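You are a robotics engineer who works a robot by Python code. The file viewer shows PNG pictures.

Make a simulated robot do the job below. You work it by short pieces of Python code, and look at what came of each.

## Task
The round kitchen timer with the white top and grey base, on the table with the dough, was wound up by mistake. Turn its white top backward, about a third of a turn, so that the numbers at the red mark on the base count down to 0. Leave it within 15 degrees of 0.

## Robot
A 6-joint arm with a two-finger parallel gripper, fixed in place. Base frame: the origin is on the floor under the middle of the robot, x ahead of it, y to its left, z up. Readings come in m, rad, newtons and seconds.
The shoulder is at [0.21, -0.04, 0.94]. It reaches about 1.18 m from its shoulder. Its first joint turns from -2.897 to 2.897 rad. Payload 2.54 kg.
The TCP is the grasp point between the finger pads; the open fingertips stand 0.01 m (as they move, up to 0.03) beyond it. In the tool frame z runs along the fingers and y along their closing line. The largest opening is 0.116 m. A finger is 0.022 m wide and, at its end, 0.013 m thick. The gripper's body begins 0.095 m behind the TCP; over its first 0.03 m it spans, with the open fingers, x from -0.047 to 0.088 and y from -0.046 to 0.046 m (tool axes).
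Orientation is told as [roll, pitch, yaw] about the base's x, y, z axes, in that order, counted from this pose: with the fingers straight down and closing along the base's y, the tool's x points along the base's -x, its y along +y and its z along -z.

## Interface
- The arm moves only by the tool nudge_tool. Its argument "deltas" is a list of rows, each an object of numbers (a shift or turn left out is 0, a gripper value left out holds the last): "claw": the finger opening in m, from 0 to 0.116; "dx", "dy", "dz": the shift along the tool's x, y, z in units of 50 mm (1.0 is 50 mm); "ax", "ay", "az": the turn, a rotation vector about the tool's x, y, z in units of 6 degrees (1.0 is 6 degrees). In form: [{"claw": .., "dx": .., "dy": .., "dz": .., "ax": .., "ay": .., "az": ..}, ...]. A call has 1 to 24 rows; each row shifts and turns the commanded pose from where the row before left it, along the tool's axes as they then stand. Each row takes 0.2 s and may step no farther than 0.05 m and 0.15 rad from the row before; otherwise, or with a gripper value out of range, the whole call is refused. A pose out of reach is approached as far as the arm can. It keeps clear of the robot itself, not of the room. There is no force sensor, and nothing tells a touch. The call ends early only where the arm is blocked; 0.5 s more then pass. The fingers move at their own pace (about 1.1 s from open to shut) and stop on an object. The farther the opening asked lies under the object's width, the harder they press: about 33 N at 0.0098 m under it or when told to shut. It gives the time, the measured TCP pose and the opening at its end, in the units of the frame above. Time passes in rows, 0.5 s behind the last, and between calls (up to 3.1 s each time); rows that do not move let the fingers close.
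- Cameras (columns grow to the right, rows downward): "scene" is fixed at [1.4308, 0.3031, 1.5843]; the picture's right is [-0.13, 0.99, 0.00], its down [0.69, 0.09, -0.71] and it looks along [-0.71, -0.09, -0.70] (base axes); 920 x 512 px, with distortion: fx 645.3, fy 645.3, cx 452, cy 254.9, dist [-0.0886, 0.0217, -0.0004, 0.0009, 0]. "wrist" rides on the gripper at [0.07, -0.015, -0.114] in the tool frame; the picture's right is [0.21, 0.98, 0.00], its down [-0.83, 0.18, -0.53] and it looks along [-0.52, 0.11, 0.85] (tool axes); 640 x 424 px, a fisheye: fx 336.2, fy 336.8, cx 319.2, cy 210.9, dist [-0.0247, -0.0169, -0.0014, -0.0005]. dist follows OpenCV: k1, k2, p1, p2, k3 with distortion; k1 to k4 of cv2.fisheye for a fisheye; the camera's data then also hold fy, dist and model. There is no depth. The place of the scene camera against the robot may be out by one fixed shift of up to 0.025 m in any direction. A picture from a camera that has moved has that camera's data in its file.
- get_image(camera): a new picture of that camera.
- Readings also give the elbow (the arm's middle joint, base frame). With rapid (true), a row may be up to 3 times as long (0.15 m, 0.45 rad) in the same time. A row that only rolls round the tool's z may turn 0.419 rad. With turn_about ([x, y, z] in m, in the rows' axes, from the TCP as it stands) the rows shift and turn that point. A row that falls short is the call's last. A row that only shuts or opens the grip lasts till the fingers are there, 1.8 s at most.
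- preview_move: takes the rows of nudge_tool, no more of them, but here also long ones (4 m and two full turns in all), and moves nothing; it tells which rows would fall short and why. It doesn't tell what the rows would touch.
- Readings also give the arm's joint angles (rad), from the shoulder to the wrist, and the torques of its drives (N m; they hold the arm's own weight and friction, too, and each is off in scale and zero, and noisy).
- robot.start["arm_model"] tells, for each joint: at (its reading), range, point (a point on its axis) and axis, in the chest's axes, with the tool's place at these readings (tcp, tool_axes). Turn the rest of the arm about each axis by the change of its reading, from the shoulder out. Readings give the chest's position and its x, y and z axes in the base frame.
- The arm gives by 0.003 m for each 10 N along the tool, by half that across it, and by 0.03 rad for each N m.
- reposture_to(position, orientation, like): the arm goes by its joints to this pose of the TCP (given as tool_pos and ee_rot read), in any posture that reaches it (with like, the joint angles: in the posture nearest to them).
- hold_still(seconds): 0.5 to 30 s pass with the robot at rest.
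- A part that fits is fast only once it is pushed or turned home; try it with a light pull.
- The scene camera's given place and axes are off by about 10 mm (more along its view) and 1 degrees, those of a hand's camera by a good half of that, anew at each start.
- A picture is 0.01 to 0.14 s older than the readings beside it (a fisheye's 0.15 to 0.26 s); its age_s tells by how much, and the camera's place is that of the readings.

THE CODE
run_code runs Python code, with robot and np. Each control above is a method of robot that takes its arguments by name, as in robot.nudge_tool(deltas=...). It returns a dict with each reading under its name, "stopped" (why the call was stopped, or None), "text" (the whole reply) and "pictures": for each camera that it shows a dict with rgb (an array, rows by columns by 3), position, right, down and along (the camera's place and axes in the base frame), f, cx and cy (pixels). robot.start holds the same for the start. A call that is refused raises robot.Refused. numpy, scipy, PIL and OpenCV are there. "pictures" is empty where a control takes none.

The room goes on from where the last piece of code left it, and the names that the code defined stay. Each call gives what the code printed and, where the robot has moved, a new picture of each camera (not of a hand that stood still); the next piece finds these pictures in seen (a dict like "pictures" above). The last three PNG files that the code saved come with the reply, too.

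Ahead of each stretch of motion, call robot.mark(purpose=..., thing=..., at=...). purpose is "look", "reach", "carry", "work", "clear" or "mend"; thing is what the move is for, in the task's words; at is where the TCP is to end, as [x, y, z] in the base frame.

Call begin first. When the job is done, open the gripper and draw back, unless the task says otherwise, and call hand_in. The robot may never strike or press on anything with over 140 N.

Request:
begin()

```text
The code runs in /workdir/runs/start0.
clock: 0.0
tool_pos: [0.4839, 0.0306, 0.9372]
ee_rot: [0.003, 0.0, -0.001]
finger_gap: 0.1158
joint angles: [-0.251, -0.41, 0.0, 2.002, 0.002, 1.569, 0.251]
joint torques: [0.44, -2.12, -0.54, -14.65, 0.2, 0.38, -0.3]
elbow: [0.0393, -0.0861, 1.3502]
chest position: [0.211, -0.0008, 0.939]
chest axes: [[1.0, -0.0002, -0.0005], [0.0002, 1.0, 0.0002], [0.0005, -0.0002, 1.0]]
at 0 s; pictures: scene, wrist
```

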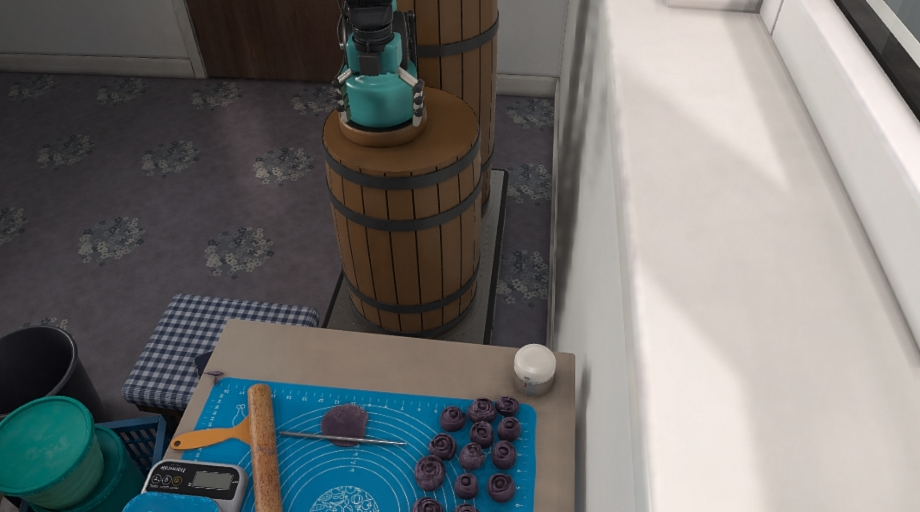

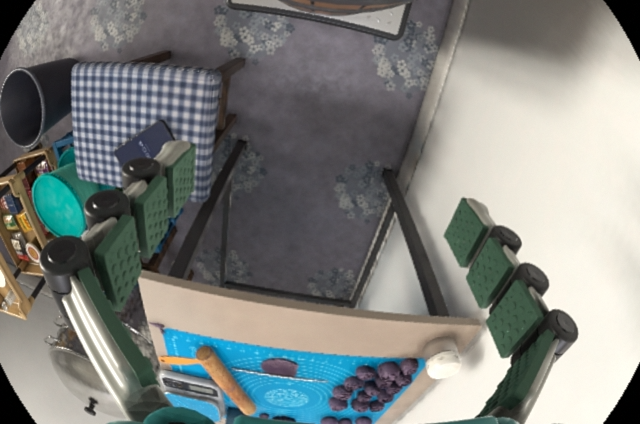

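```python
import cv2, json
from PIL import Image
s=robot.start
for k,v in s.items():
    if k!='pictures': print(k, v)
for c,p in s['pictures'].items():
    print(c,{k:(v if k!='rgb' else v.shape) for k,v in p.items()})
sc=s['pictures']['scene']['rgb']; wr=s['pictures']['wrist']['rgb']
Image.fromarray(sc[325:415,490:590]).resize((1000,900),Image.BICUBIC).save('a.png')
Image.fromarray(wr[320:400,400:490]).resize((900,800),Image.BICUBIC).save('b.png')
```

```text
stopped None
text clock: 0.0
tool_pos: [0.4839, 0.0306, 0.9372]
ee_rot: [0.003, 0.0, -0.001]
finger_gap: 0.1158
joint angles: [-0.251, -0.41, 0.0, 2.002, 0.002, 1.569, 0.251]
joint torques: [0.44, -2.12, -0.54, -14.65, 0.2, 0.38, -0.3]
elbow: [0.0393, -0.0861, 1.3502]
chest position: [0.211, -0.0008, 0.939]
chest axes: [[1.0, -0.0002, -0.0005], [0.0002, 1.0, 0.0002], [0.0005, -0.0002, 1.0]]
clock 0.0
tool_pos [0.4839, 0.0306, 0.9372]
ee_rot [0.003, 0.0, -0.001]
finger_gap 0.1158
joint angles [-0.251, -0.41, 0.0, 2.002, 0.002, 1.569, 0.251]
joint torques [0.44, -2.12, -0.54, -14.65, 0.2, 0.38, -0.3]
elbow [0.0393, -0.0861, 1.3502]
chest position [0.211, -0.0008, 0.939]
chest axes [[1.0, -0.0002, -0.0005], [0.0002, 1.0, 0.0002], [0.0005, -0.0002, 1.0]]
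arm_model {'at': [-0.2508, -0.40998, 0.0, 2.00154, 0.00122, 1.5694, 0.25063], 'range': [[-2.86234, 2.86234], [-0.90757, 1.46608], [0.0, 0.0], [0.48869, 2.9147], [-2.86234, 2.86234], [-2.00713, 2.00713], [-3.00197, 3.00197]], 'point': [[-0.0004, -0.0399, -0.1592], [-0.0005, -0.0398, 0.0008], [-0.0521, -0.053, 0.1233], [-0.1726, -0.0838, 0.409], [0.175, 0.0052, 0.2444], [0.2719, 0.03, 0.2444], [0.272, 0.0301, 0.1794]], 'axis': [[0.0005, -0.0002, -1.0], [0.0, 0.0, 0.0], [0.0, 0.0, 0.0], [0.0, 0.0, 0.0], [0.9687, 0.2482, 0.0004], [-0.2482, 0.9687, 0.001], [0.0016, 0.0014, -1.0]], 'slides': [False, False, False, False, False, False, False], 'tcp': [0.2723, 0.0304, -0.0006], 'tool_axes': [[-1.0, -0.0001, -0.0016], [-0.0001, 1.0, 0.0014], [0.0016, 0.0014, -1.0]]}
scene {'position': array([1.4308, 0.3031, 1.5843]), 'right': array([-0.1302,  0.9915,  0.    ]), 'down': array([ 0.6949,  0.0912, -0.7133]), 'along': array([-0.7072, -0.0928, -0.7009]), 'f': 645.3, 'cx': 452.0, 'cy': 254.9, 'fy': 645.3, 'dist': array([-0.0886,  0.0217, -0.0004,  0.0009,  0.    ]), 'model': 'radial', 'age_s': 0.055, 'rgb': (512, 920, 3)}
wrist {'position': array([0.4119, 0.0146, 1.052 ]), 'right': array([-2.141e-01,  9.768e-01, -3.000e-04]), 'down': array([0.8257, 0.1811, 0.5343]), 'along': array([ 0.5219,  0.1142, -0.8453]), 'f': 336.2, 'cx': 319.2, 'cy': 210.9, 'fy': 336.8, 'dist': array([-0.0247, -0.0169, -0.0014, -0.0005]), 'model': 'fisheye', 'age_s': 0.232, 'rgb': (424, 640, 3)}
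at 0 s; pictures: a.png, b.png
```

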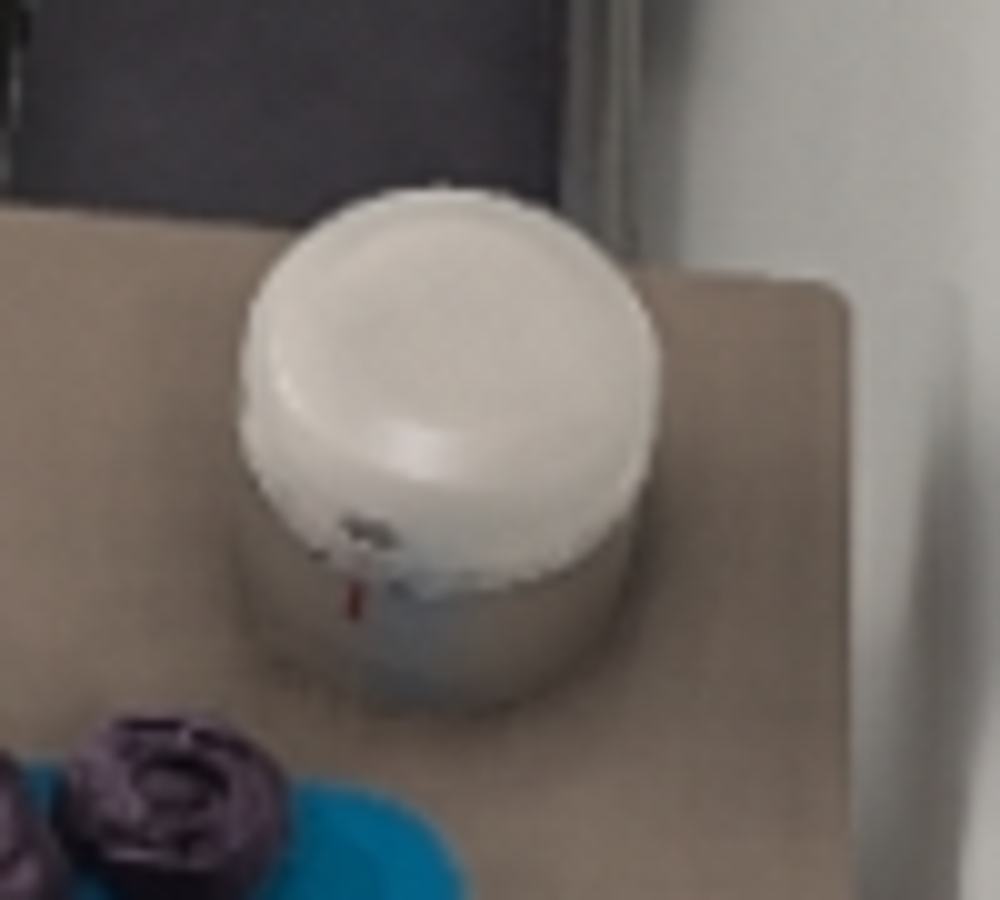

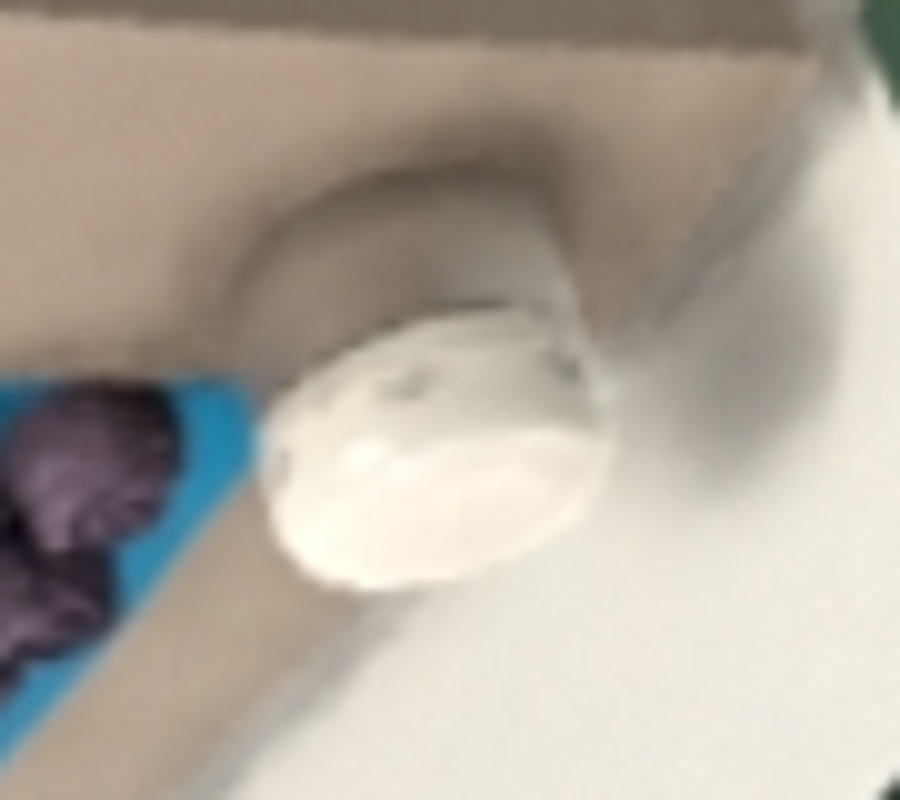

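```python
from scipy.spatial.transform import Rotation as Rot
def Kof(p): return np.array([[p['f'],0,p['cx']],[0,p['fy'],p['cy']],[0,0,1.]])
def Rof(p): return np.array([p['right'],p['down'],p['along']]).T
def ray(p,uv):
    uv=np.array(uv,float).reshape(-1,1,2)
    if p['model']=='fisheye': n=cv2.fisheye.undistortPoints(uv,Kof(p),np.array(p['dist'][:4],float))
    else: n=cv2.undistortPoints(uv,Kof(p),np.array(p['dist'],float))
    n=n.reshape(-1,2); d=np.c_[n,np.ones(len(n))]@Rof(p).T
    d/=np.linalg.norm(d,axis=1)[:,None]
    return d[0] if len(d)==1 else d
def proj(p,X):
    X=np.array(X,float).reshape(-1,3); c=(X-p['position'])@Rof(p)
    if p['model']=='fisheye':
        r=np.hypot(c[:,0],c[:,1]); th=np.arctan2(r,c[:,2]); k=p['dist']
        td=th*(1+k[0]*th**2+k[1]*th**4+k[2]*th**6+k[3]*th**8)
        return np.c_[p['f']*td*c[:,0]/r+p['cx'],p['fy']*td*c[:,1]/r+p['cy']]
    return cv2.projectPoints(c,np.zeros(3),np.zeros(3),Kof(p),np.array(p['dist'],float))[0].reshape(-1,2)
def tri(obs):
    A=np.zeros((3,3));b=np.zeros(3)
    for p,uv in obs:
        d=ray(p,uv);M=np.eye(3)-np.outer(d,d);A+=M;b+=M@p['position']
    X=np.linalg.solve(A,b)
    return X,[np.linalg.norm(np.cross(X-p['position'],ray(p,uv))) for p,uv in obs]
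def onz(p,uv,z):
    d=ray(p,uv); return p['position']+d*(z-p['position'][2])/d[2]
S0=s['pictures']['scene'];W0=s['pictures']['wrist']
print('top',tri([(S0,(535,356.5)),(W0,(444,370))]))
print('corner',tri([(S0,(575,353)),(W0,(482,325.5))]))
print('corner2',tri([(S0,(228,320)),(W0,(140,278))]))
print('dough',tri([(S0,(345,424)),(W0,(281,367))]))
print('pin',tri([(S0,(259,388)),(W0,(205,353))]))
Image.fromarray(wr).resize((1600,1060),Image.BICUBIC).save('a.png')
Image.fromarray(sc).resize((1840,1024),Image.BICUBIC).save('b.png')
```

```text
top (array([0.83827302, 0.33828076, 0.78599647]), [np.float64(0.01541039435458454), np.float64(0.015410394354584496)])
corner (array([0.7819744 , 0.406484  , 0.72893814]), [np.float64(0.016204657414726528), np.float64(0.016204657414726726)])
corner2 (array([ 0.78020047, -0.17514842,  0.73300137]), [np.float64(0.0025718674303824482), np.float64(0.0025718674303824474)])
dough (array([0.94974513, 0.06961901, 0.7299636 ]), [np.float64(0.008001810274173909), np.float64(0.008001810274173862)])
pin (array([ 0.91688455, -0.06902786,  0.74972306]), [np.float64(0.004367461881869707), np.float64(0.004367461881869686)])
at 0 s; pictures: a.png, b.png
```

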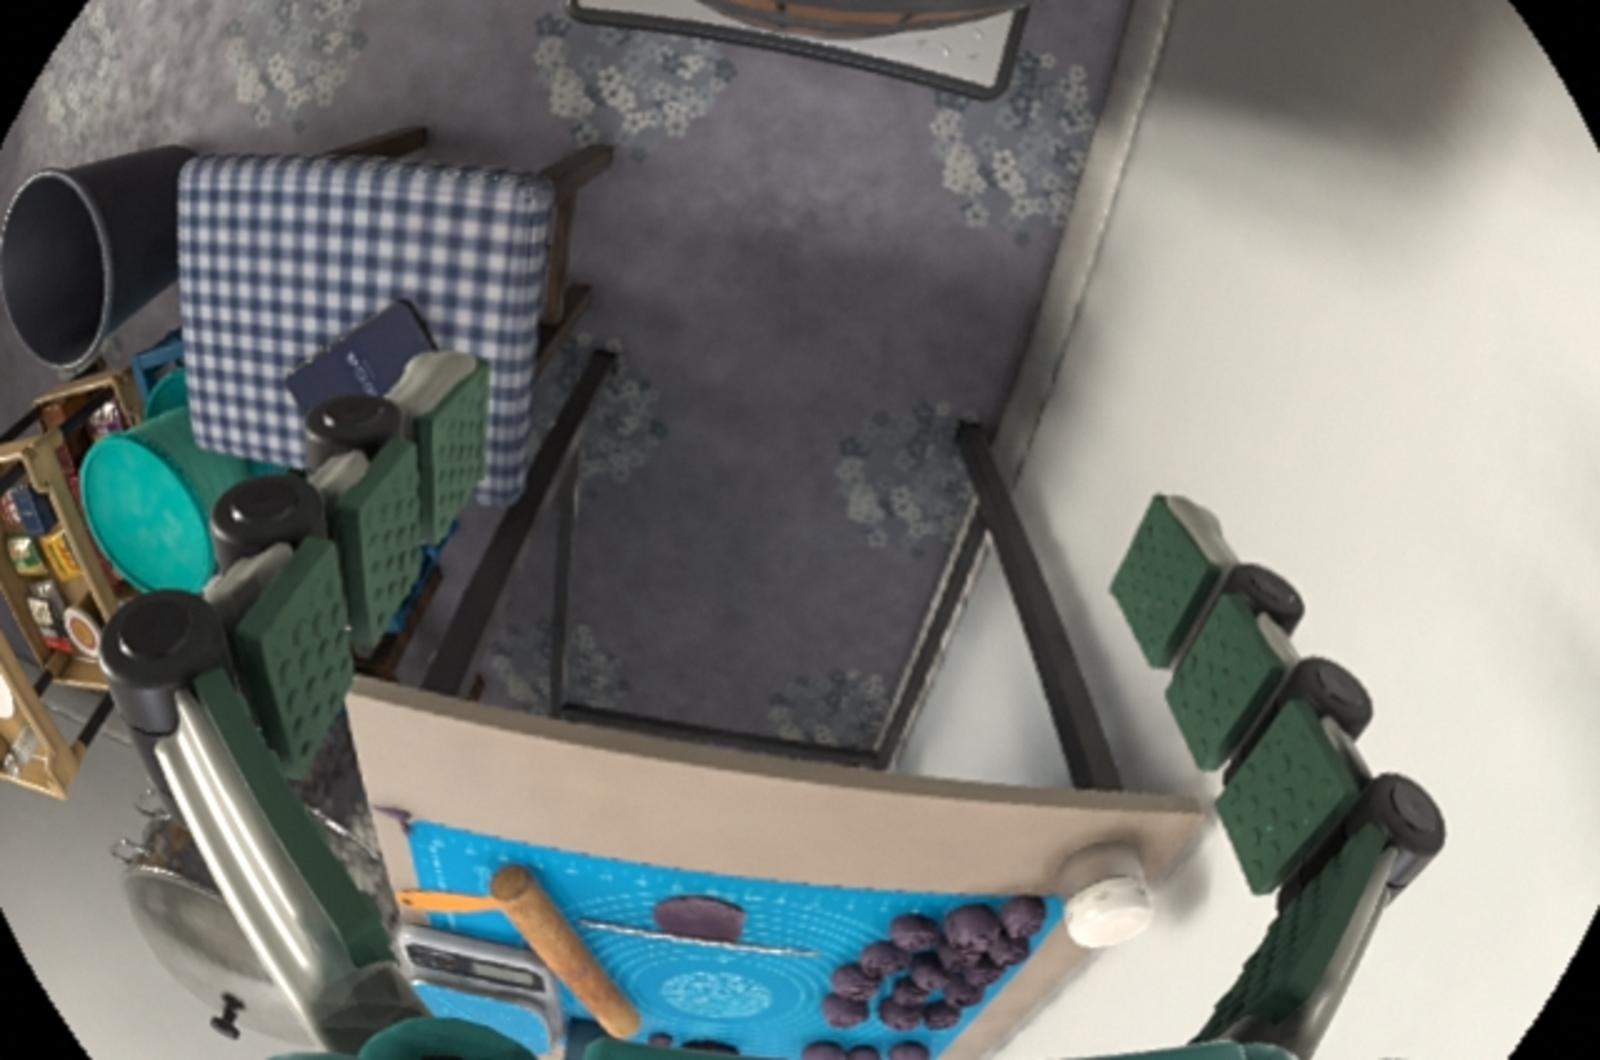

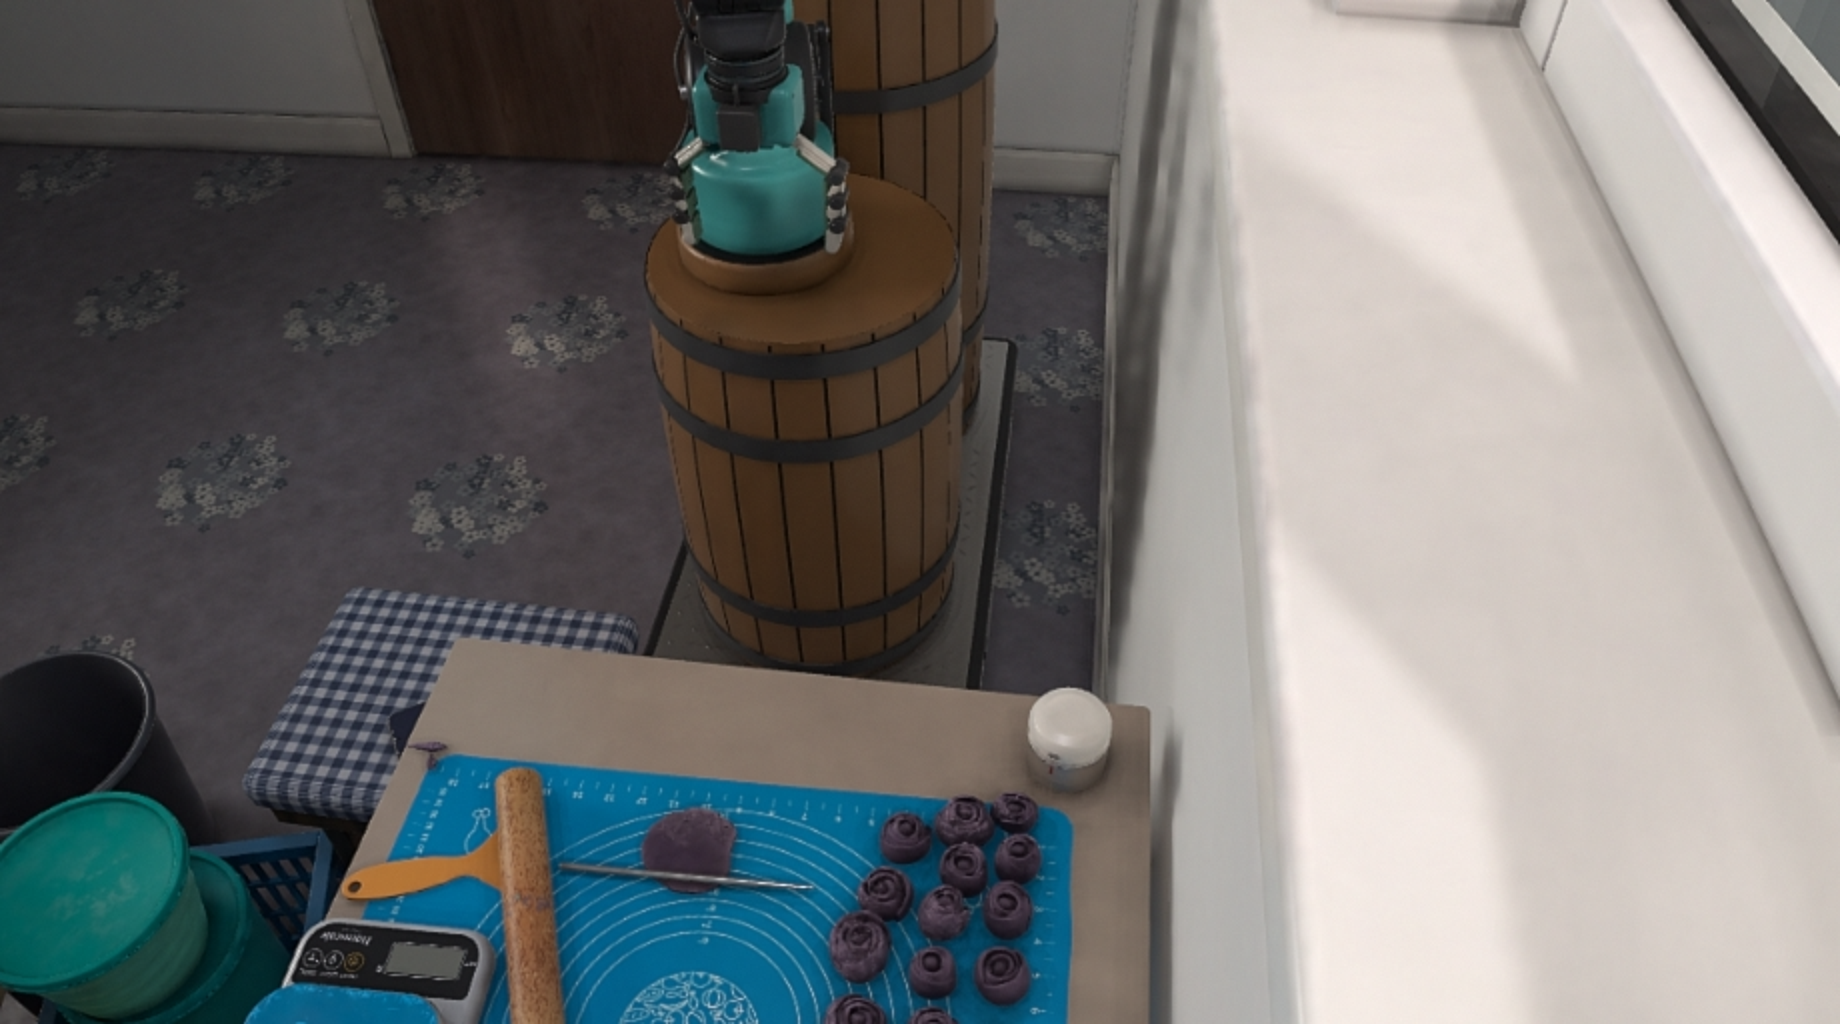

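```python
np.set_printoptions(precision=4,suppress=True)
print('floor line scene')
for uv in [(554,98),(553,150),(551,250),(547,340)]: print(onz(S0,uv,0))
print('floor line wrist')
for uv in [(1135,0),(1090,160),(1040,320),(995,425),(930,600),(880,755)]: print(onz(W0,np.array(uv)/2.5,0))
print('table edge')
for uv in [(575,356),(575,430),(575,510),(228,320),(400,335),(560,352)]: print(onz(S0,uv,0.73))
for uv in [(1203,815),(1150,885),(1050,985),(990,1045),(350,697),(700,770),(1000,803)]: print(onz(W0,np.array(uv)/2.5,0.73))
print('sill edge')
for uv in [(606,5),(620,130),(636,280),(655,505)]:
    d=ray(S0,uv); print(d, d[1]/-d[2], [onz(S0,uv,z) for z in (0.9,1.0,1.1,1.2)])
for uv in [(622,250),(634,505)]:
    d=ray(S0,uv); print(d, d[1]/-d[2])
g=sc[:,540:700].astype(float); g=np.clip((g-120)*2.0,0,255).astype(np.uint8)
Image.fromarray(g).resize((480,1536),Image.BICUBIC).save('a.png')
```

```text
floor line scene
[-1.2726  0.4314  0.    ]
[-0.849   0.4335  0.    ]
[-0.2378  0.4372  0.    ]
[0.1669 0.4339 0.    ]
floor line wrist
[0.2077 0.4025 0.    ]
[0.4404 0.4024 0.    ]
[0.671  0.4036 0.    ]
[0.8359 0.3913 0.    ]
[1.1496 0.3903 0.    ]
[1.5156 0.4118 0.    ]
table edge
[0.7767 0.4202 0.73  ]
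[0.9144 0.4202 0.73  ]
[1.039  0.4206 0.73  ]
[ 0.7789 -0.1739  0.73  ]
[0.7706 0.1283 0.73  ]
[0.7716 0.3956 0.73  ]
[0.781  0.3834 0.73  ]
[0.8666 0.3876 0.73  ]
[1.0317 0.3795 0.73  ]
[1.1745 0.381  0.73  ]
[ 0.7869 -0.1803  0.73  ]
[0.785  0.0382 0.73  ]
[0.7807 0.2233 0.73  ]
sill edge
[-0.919   0.1015 -0.3811] 0.2663633598998392 [array([-0.2194,  0.4854,  0.9   ]), array([0.0218, 0.4587, 1.    ]), array([0.2629, 0.4321, 1.1   ]), array([0.5041, 0.4055, 1.2   ])]
[-0.8335  0.1423 -0.5338] 0.2664792152953877 [array([0.3623, 0.4855, 0.9   ]), array([0.5185, 0.4588, 1.    ]), array([0.6746, 0.4322, 1.1   ]), array([0.8307, 0.4055, 1.2   ])]
[-0.689   0.1876 -0.7001] 0.2680203391358795 [array([0.7573, 0.4865, 0.9   ]), array([0.8557, 0.4597, 1.    ]), array([0.9542, 0.4329, 1.1   ]), array([1.0526, 0.4061, 1.2   ])]
[-0.422   0.2332 -0.8761] 0.26619515915773856 [array([1.1012, 0.4853, 0.9   ]), array([1.1493, 0.4586, 1.    ]), array([1.1975, 0.432 , 1.1   ]), array([1.2457, 0.4054, 1.2   ])]
[-0.722   0.1635 -0.6723] 0.2431818508124664
[-0.4221  0.2051 -0.8831] 0.23227329066145339
at 0 s; pictures: a.png
```

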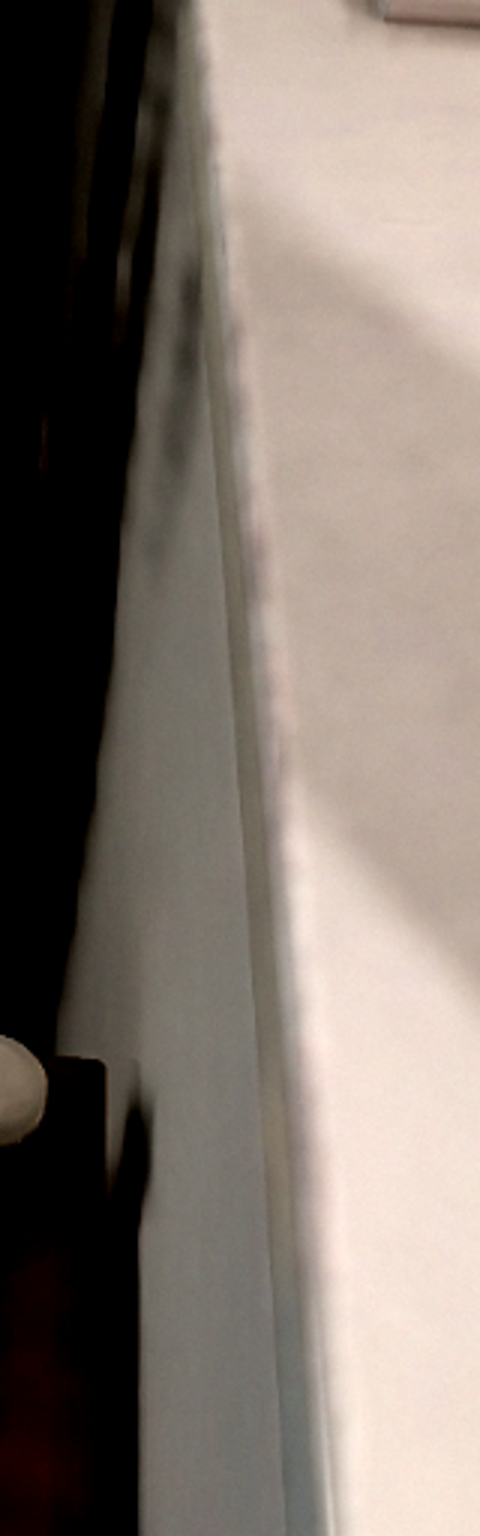

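```python
def crop(p,x0,y0,x1,y1,k,name,pts=None,gain=None):
    im=p['rgb'][y0:y1,x0:x1].astype(float)
    if gain is not None: im=np.clip((im-gain[0])*255/(gain[1]-gain[0]),0,255)
    im=cv2.resize(im.astype(np.uint8),None,fx=k,fy=k,interpolation=cv2.INTER_CUBIC)
    if pts is not None:
        for u,v in np.array(pts).reshape(-1,2):
            cv2.circle(im,(int(round((u-x0+.5)*k-.5)),int(round((v-y0+.5)*k-.5))),2,(255,0,0),-1)
    Image.fromarray(im).save(name)
T=np.array(s['tool_pos'])
pts=[T,T+[0,.058,-.01],T+[0,-.058,-.01],T+[0,0,.095],T+[0,0,.18],T+[0,0,.245],[0.211,-0.04,0.78]]
print(proj(S0,pts))
crop(S0,310,0,450,160,7,'a.png',proj(S0,pts),gain=(0,170))
crop(W0,415,335,475,390,16,'b.png',gain=(120,255))
crop(S0,505,338,565,402,16,'c.png',gain=(60,210))
```

```text
[[369.8862 131.1487]
 [402.0395 138.108 ]
 [339.0958 133.6358]
 [365.1199  83.8261]
 [360.4484  36.7473]
 [356.5902  -2.6656]
 [372.1952 120.5222]]
at 0 s; pictures: a.png, b.png, c.png
```

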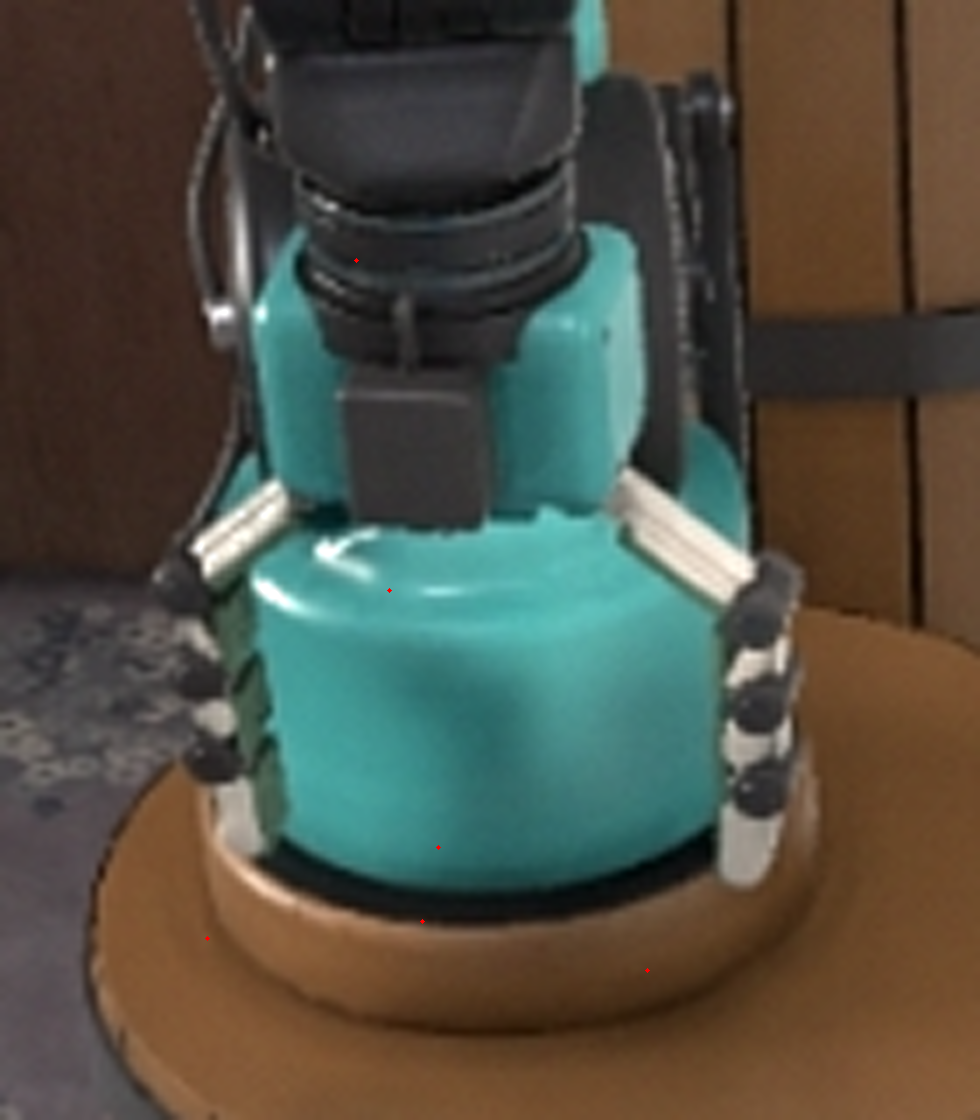

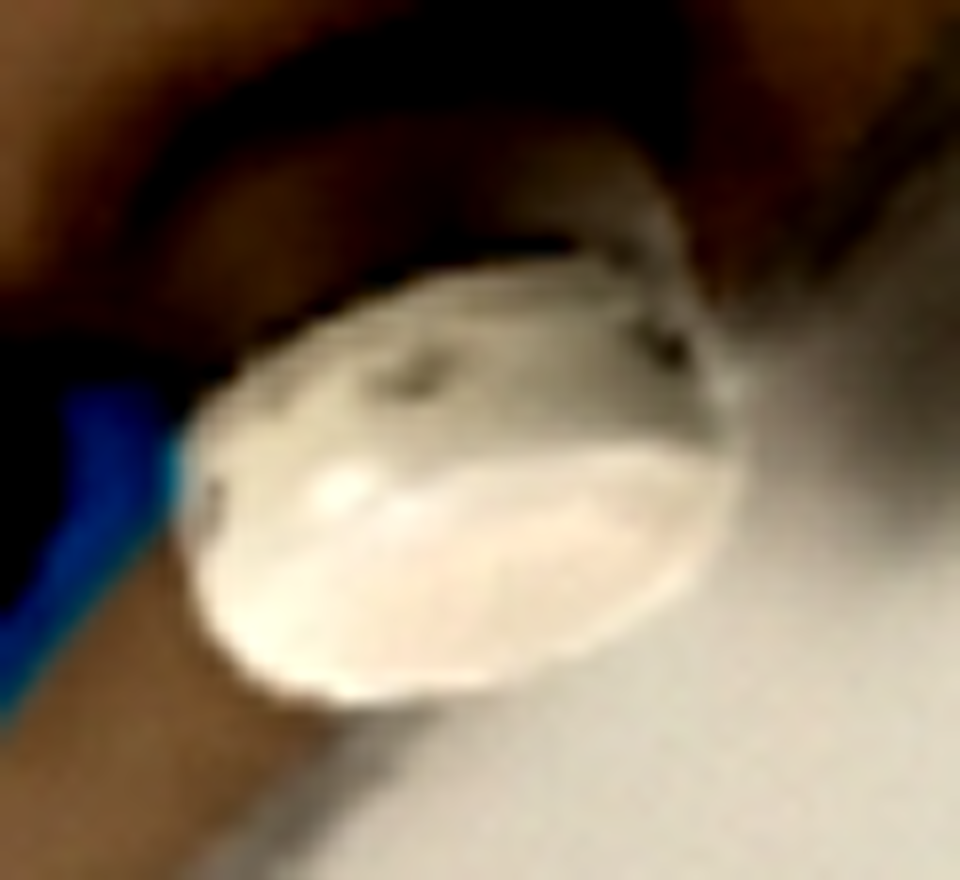

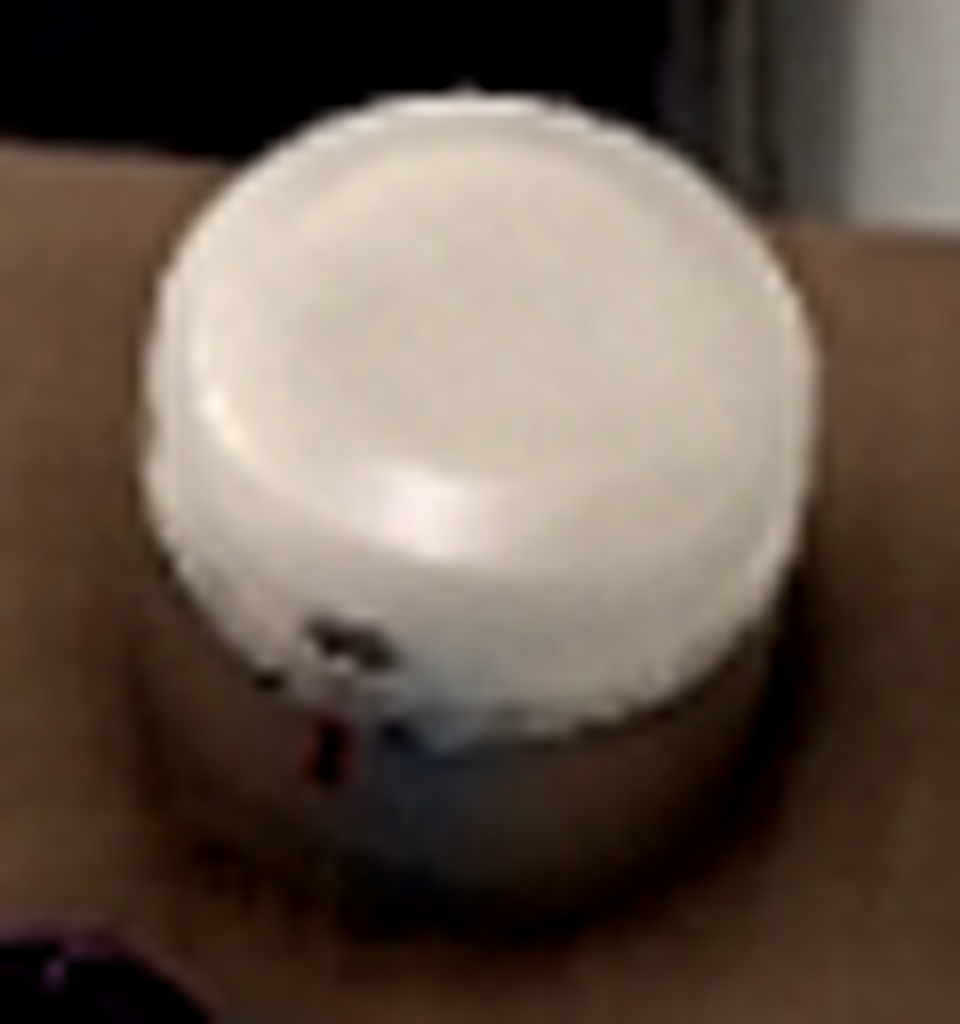

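```python
from scipy.optimize import least_squares
def adj(p,dp,dr,local=False):
    q=dict(p); R=Rof(p)
    U,_,Vt=np.linalg.svd(R); R=U@Vt
    if local: q['position']=p['position']+R@dp; R=R@Rot.from_rotvec(dr).as_matrix()
    else: q['position']=p['position']+dp; R=Rot.from_rotvec(dr).as_matrix()@R
    q['right'],q['down'],q['along']=R.T
    return q
crop(S0,160,300,400,512,5,'a.png')
crop(W0,125,260,345,424,6,'b.png')
crop(W0,320,300,500,424,7,'c.png')
```

```text
at 0 s; pictures: a.png, b.png, c.png
```

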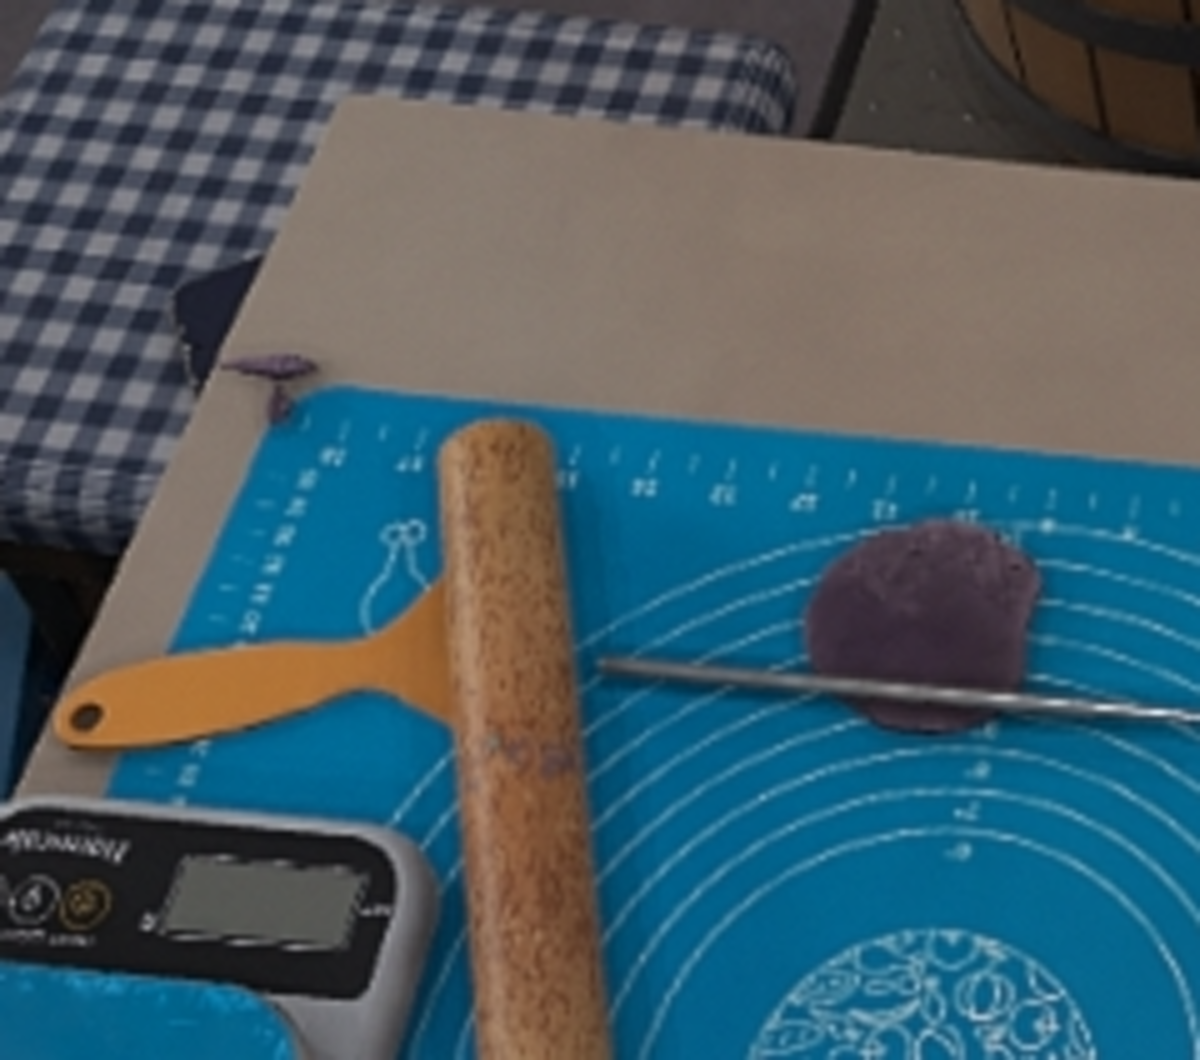

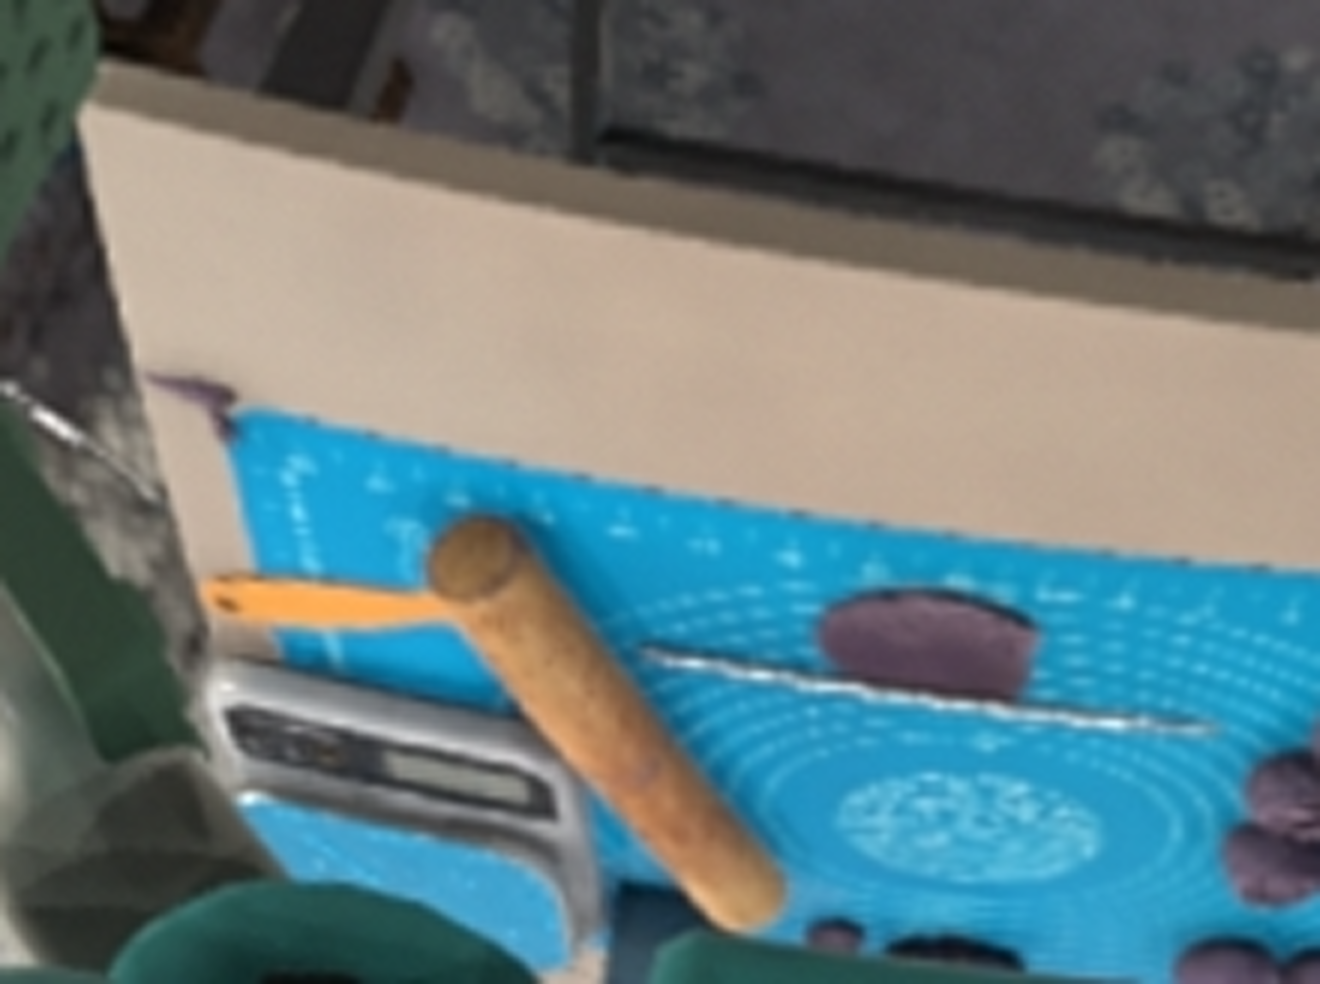

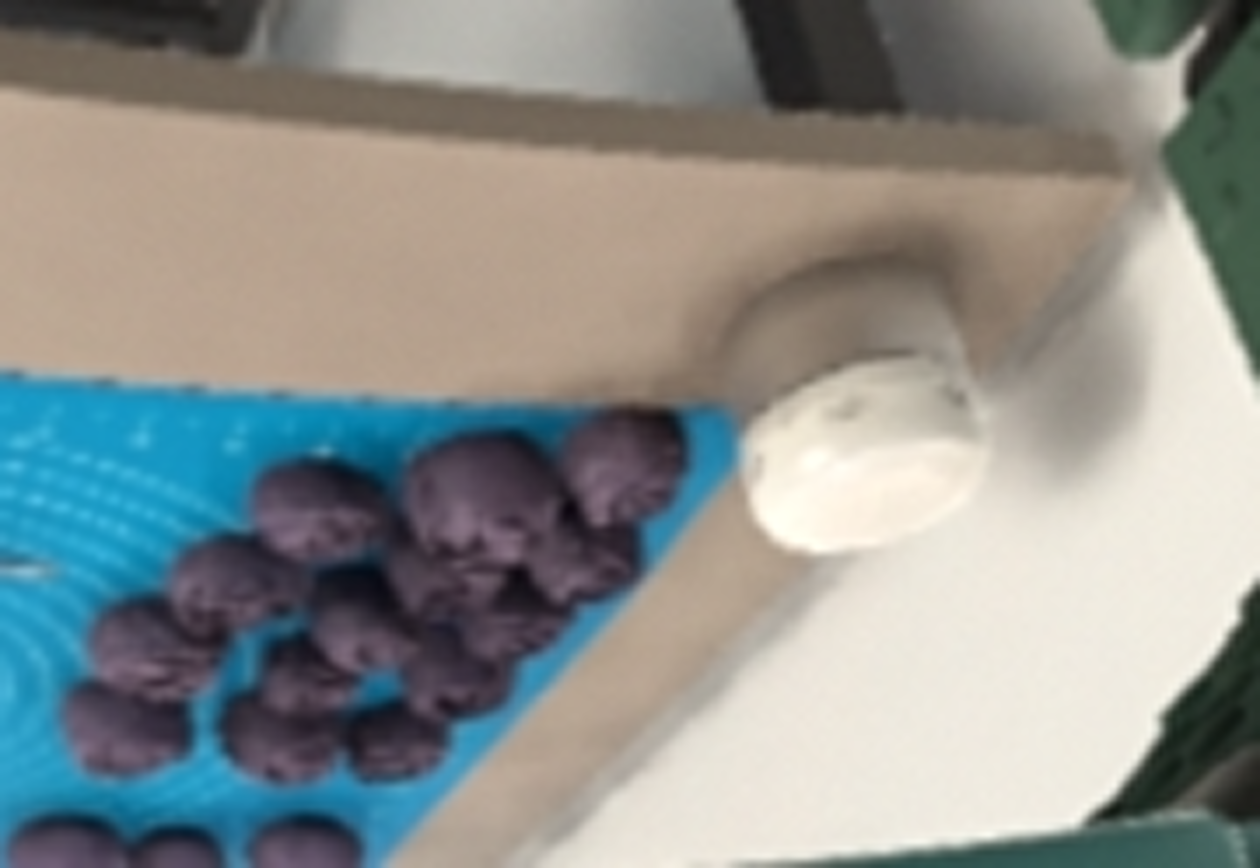

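```python
def cp(x0,y0,k,u,v): return np.array([x0+(u+.5)/k-.5,y0+(v+.5)/k-.5])
A=lambda u,v:cp(160,300,5,u,v); B=lambda u,v:cp(125,260,6,u,v); C=lambda u,v:cp(320,300,7,u,v)
M=[('cornerR',A(340,97),B(78,100),1),('sliver',A(224,367),B(145,375),1),('hole',A(86,716),B(226,602),0),
   ('needle0',A(598,663),B(640,652),0),('needle1',np.array([406.5,443.5]),B(1222,729),0),
   ('disp',A(262,900),B(458,778),0),('center',A(922,1080),B(968,826),1),
   ('cornerL',np.array([575,353.]),C(1135,182),1),('top',cp(505,338,16,490,320),C(875,487),0),
   ('doughR',A(1040,578),B(1038,632),0)]
tips=[(T+[0,-.058,-.01],cp(310,0,7,275,848)),(T+[0,.058,-.01],cp(310,0,7,722,880))]
def res(x):
    S=adj(S0,x[0:3],x[3:6]);W=adj(W0,x[6:9],x[9:12],True);zt=x[12];P=x[13:].reshape(-1,3);r=[]
    for (n,a,b,t),X in zip(M,P):
        r+=list((proj(S,X)[0]-a)/1.0)+list((proj(W,X)[0]-b)/0.8)
        if t: r.append((X[2]-zt)/0.002)
    for X,a in tips: r+=list((proj(S,X)[0]-a)/1.5)
    r+=list(x[0:3]/0.015)+list(x[3:6]/0.012)+list(x[6:9]/0.004)+list(x[9:12]/0.007)
    # wall/floor line and table edges are straight along the axes
    ys=[onz(S,uv,0)[1] for uv in [(554,98),(547,340)]]+[onz(W,np.array(uv)/2.5,0)[1] for uv in [(1135,0),(1090,160),(1040,320)]]
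    r+=list((np.array(ys)-np.mean(ys))/0.012)
    return np.array(r)
x0=np.r_[np.zeros(12),0.73,np.ravel([tri([(S0,a),(W0,b)])[0] for n,a,b,t in M])]
o=least_squares(res,x0);x=o.x
print(x[:13],o.cost)
for m,X in zip(M,x[13:].reshape(-1,3)):print(m[0],X)
S1=adj(S0,x[0:3],x[3:6]);W1=adj(W0,x[6:9],x[9:12],True)
print([onz(S1,uv,0) for uv in [(554,98),(547,340)]],[onz(W1,np.array(uv)/2.5,0) for uv in [(1135,0),(1090,160),(1040,320)]])
print(S1['position'])
for uv in [(606,5),(620,130),(636,280),(655,505),(622,250),(634,505)]:
    print([onz(S1,uv,z)[:2] for z in (1.0,1.1,1.15,1.2)])
print(res(x).round(1))
```

```text
[ 0.0081 -0.0111 -0.0147 -0.0076 -0.0077  0.0013 -0.0002  0.0001 -0.0017
  0.0001  0.0026  0.0011  0.7199] 2.772825361203752
cornerR [ 0.7957 -0.1908  0.7191]
sliver [ 0.9098 -0.1867  0.7207]
hole [ 1.0359 -0.1774  0.724 ]
needle0 [ 0.9982 -0.0297  0.7265]
needle1 [0.9915 0.1599 0.7285]
disp [ 1.0919 -0.0929  0.7446]
center [1.1051 0.0932 0.7202]
cornerL [0.7933 0.3998 0.7197]
top [0.8514 0.3334 0.7758]
doughR [0.9501 0.0925 0.723 ]
[array([-1.1915,  0.4019,  0.    ]), array([ 0.2069,  0.4072, -0.    ])] [array([0.2055, 0.4058, 0.    ]), array([0.4389, 0.4058, 0.    ]), array([0.67 , 0.407, 0.   ])]
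[1.4389 0.292  1.5696]
[array([0.097 , 0.4346]), array([0.3326, 0.4095]), array([0.4504, 0.397 ]), array([0.5682, 0.3845])]
[array([0.5659, 0.4362]), array([0.7191, 0.4109]), array([0.7958, 0.3982]), array([0.8724, 0.3856])]
[array([0.8877, 0.4382]), array([0.9845, 0.4125]), array([1.0329, 0.3997]), array([1.0813, 0.3869])]
[array([1.1702, 0.4381]), array([1.2174, 0.4125]), array([1.241 , 0.3996]), array([1.2645, 0.3868])]
[array([0.8374, 0.424 ]), array([0.943 , 0.4008]), array([0.9958, 0.3893]), array([1.0486, 0.3777])]
[array([1.1723, 0.4189]), array([1.2191, 0.3966]), array([1.2425, 0.3855]), array([1.2659, 0.3744])]
[ 0.2 -0.1 -0.2  0.2 -0.4 -0.3  0.   0.4 -0.3  0.4 -0.2 -0.1  0.2 -0.1
  0.3  0.1 -0.3  0.1  0.4 -0.  -0.4  0.   0.2  0.1 -0.3  0.1 -0.3  0.
  0.4 -0.2  0.1 -0.4  0.2  0.4  0.1 -0.1 -0.1  0.1  0.1  0.   0.2  0.
 -0.2  0.   0.1  0.1 -0.3 -0.2  0.5 -0.7 -1.  -0.6 -0.6  0.1 -0.1  0.
 -0.4  0.   0.4  0.2 -0.3  0.1  0.   0.   0.1]
at 0 s; pictures: none, as the robot has not moved
```

```python
R0=np.diag([-1.,1,-1])
def Rt(rpy): return Rot.from_euler('xyz',rpy).as_matrix()@R0
def Ryaw(deg): return Rt([0,0,np.radians(deg)])
cmd={'p':np.array(s['tool_pos']),'R':Rt(s['ee_rot']),'g':0.116}
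def rows_for(poses):
    p,R=cmd['p'].copy(),cmd['R'].copy();rows=[]
    for q,Q,g in poses:
        d=R.T@(np.array(q)-p)/0.05; a=Rot.from_matrix(R.T@Q).as_rotvec()/np.radians(6)
        r=dict(dx=d[0],dy=d[1],dz=d[2],ax=a[0],ay=a[1],az=a[2])
        r={k:float(round(v,5)) for k,v in r.items()}
        if g is not None:r['claw']=float(g)
        rows.append(r);p,R=np.array(q),Q
    return rows
def ease(n):
    t=np.arange(1,n+1)/n; return 0.5*(1-np.cos(np.pi*t))*0.7+0.3*t
def line(q,Q,n,g=None):
    rv=Rot.from_matrix(cmd['R'].T@Q).as_rotvec()
    return [(cmd['p']+(np.array(q)-cmd['p'])*u,cmd['R']@Rot.from_rotvec(rv*u).as_matrix(),g) for u in ease(n)]
log=[]
def go(poses):
    r=robot.nudge_tool(deltas=rows_for(poses))
    cmd['p'],cmd['R']=np.array(poses[-1][0]),poses[-1][1]
    log.append(r);print(r['text']);print('stopped',r['stopped'],'cmd',cmd['p']);return r
tgt=[0.785,0.278,0.835]
P=line(tgt,Ryaw(30),13,0.088)
print(robot.preview_move(deltas=rows_for(P))['text'])
robot.mark(purpose='reach',thing="the kitchen timer's white top",at=tgt)
r=go(P)
```

```text
every row is in reach
clock: 3.6
tool_pos: [0.7834, 0.278, 0.8377]
ee_rot: [0.003, 0.0, 0.522]
finger_gap: 0.0879
joint angles: [-0.506, 0.559, 0.0, 2.204, 0.002, 1.571, -0.016]
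joint torques: [0.76, -29.11, -0.63, -13.16, 0.16, 0.31, -0.27]
elbow: [0.4194, 0.0755, 1.3164]
joints allow a turn about the tool's z of: [2.967, -2.967]
chest position: [0.2116, 0.001, 0.9394]
chest axes: [[1.0, 0.0, -0.0009], [0.0, 1.0, -0.0006], [0.0009, 0.0006, 1.0]]
stopped None cmd [0.785 0.278 0.835]
at 4 s; pictures: scene, wrist
```

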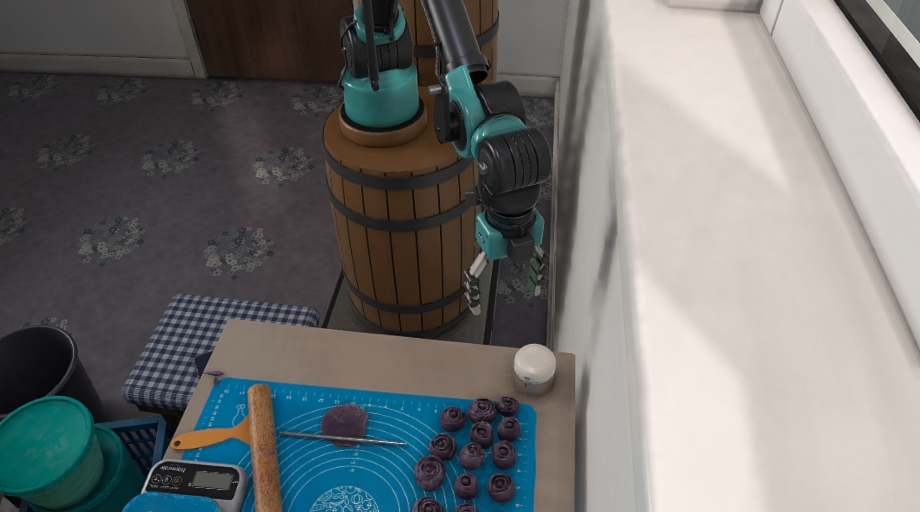

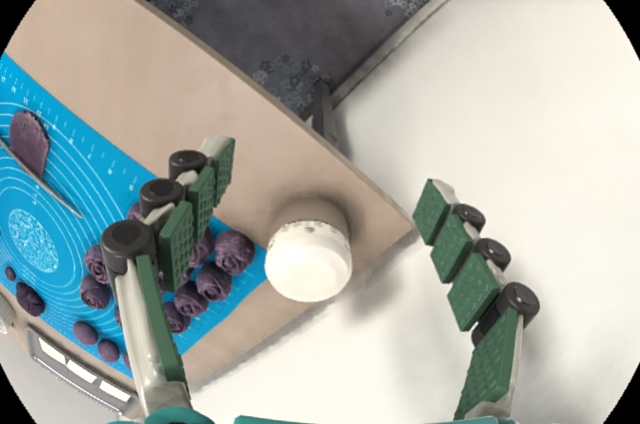

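```python
Wa=seen['wrist'];Sa=seen['scene']
print({k:v for k,v in Wa.items() if k!='rgb'})
crop(Wa,255,185,365,310,9,'a.png')
crop(Wa,260,210,360,260,14,'b.png',gain=(100,255))
crop(Sa,420,50,620,410,4,'c.png',gain=(0,200))
```

```text
{'position': array([0.7292, 0.2303, 0.9518]), 'right': array([-0.6726,  0.74  ,  0.0012]), 'down': array([0.6268, 0.5688, 0.5326]), 'along': array([ 0.3936,  0.3589, -0.8463]), 'f': 336.2, 'cx': 319.2, 'cy': 210.9, 'fy': 336.8, 'dist': array([-0.0247, -0.0169, -0.0014, -0.0005]), 'model': 'fisheye', 'age_s': 0.235}
at 4 s; pictures: a.png, b.png, c.png
```

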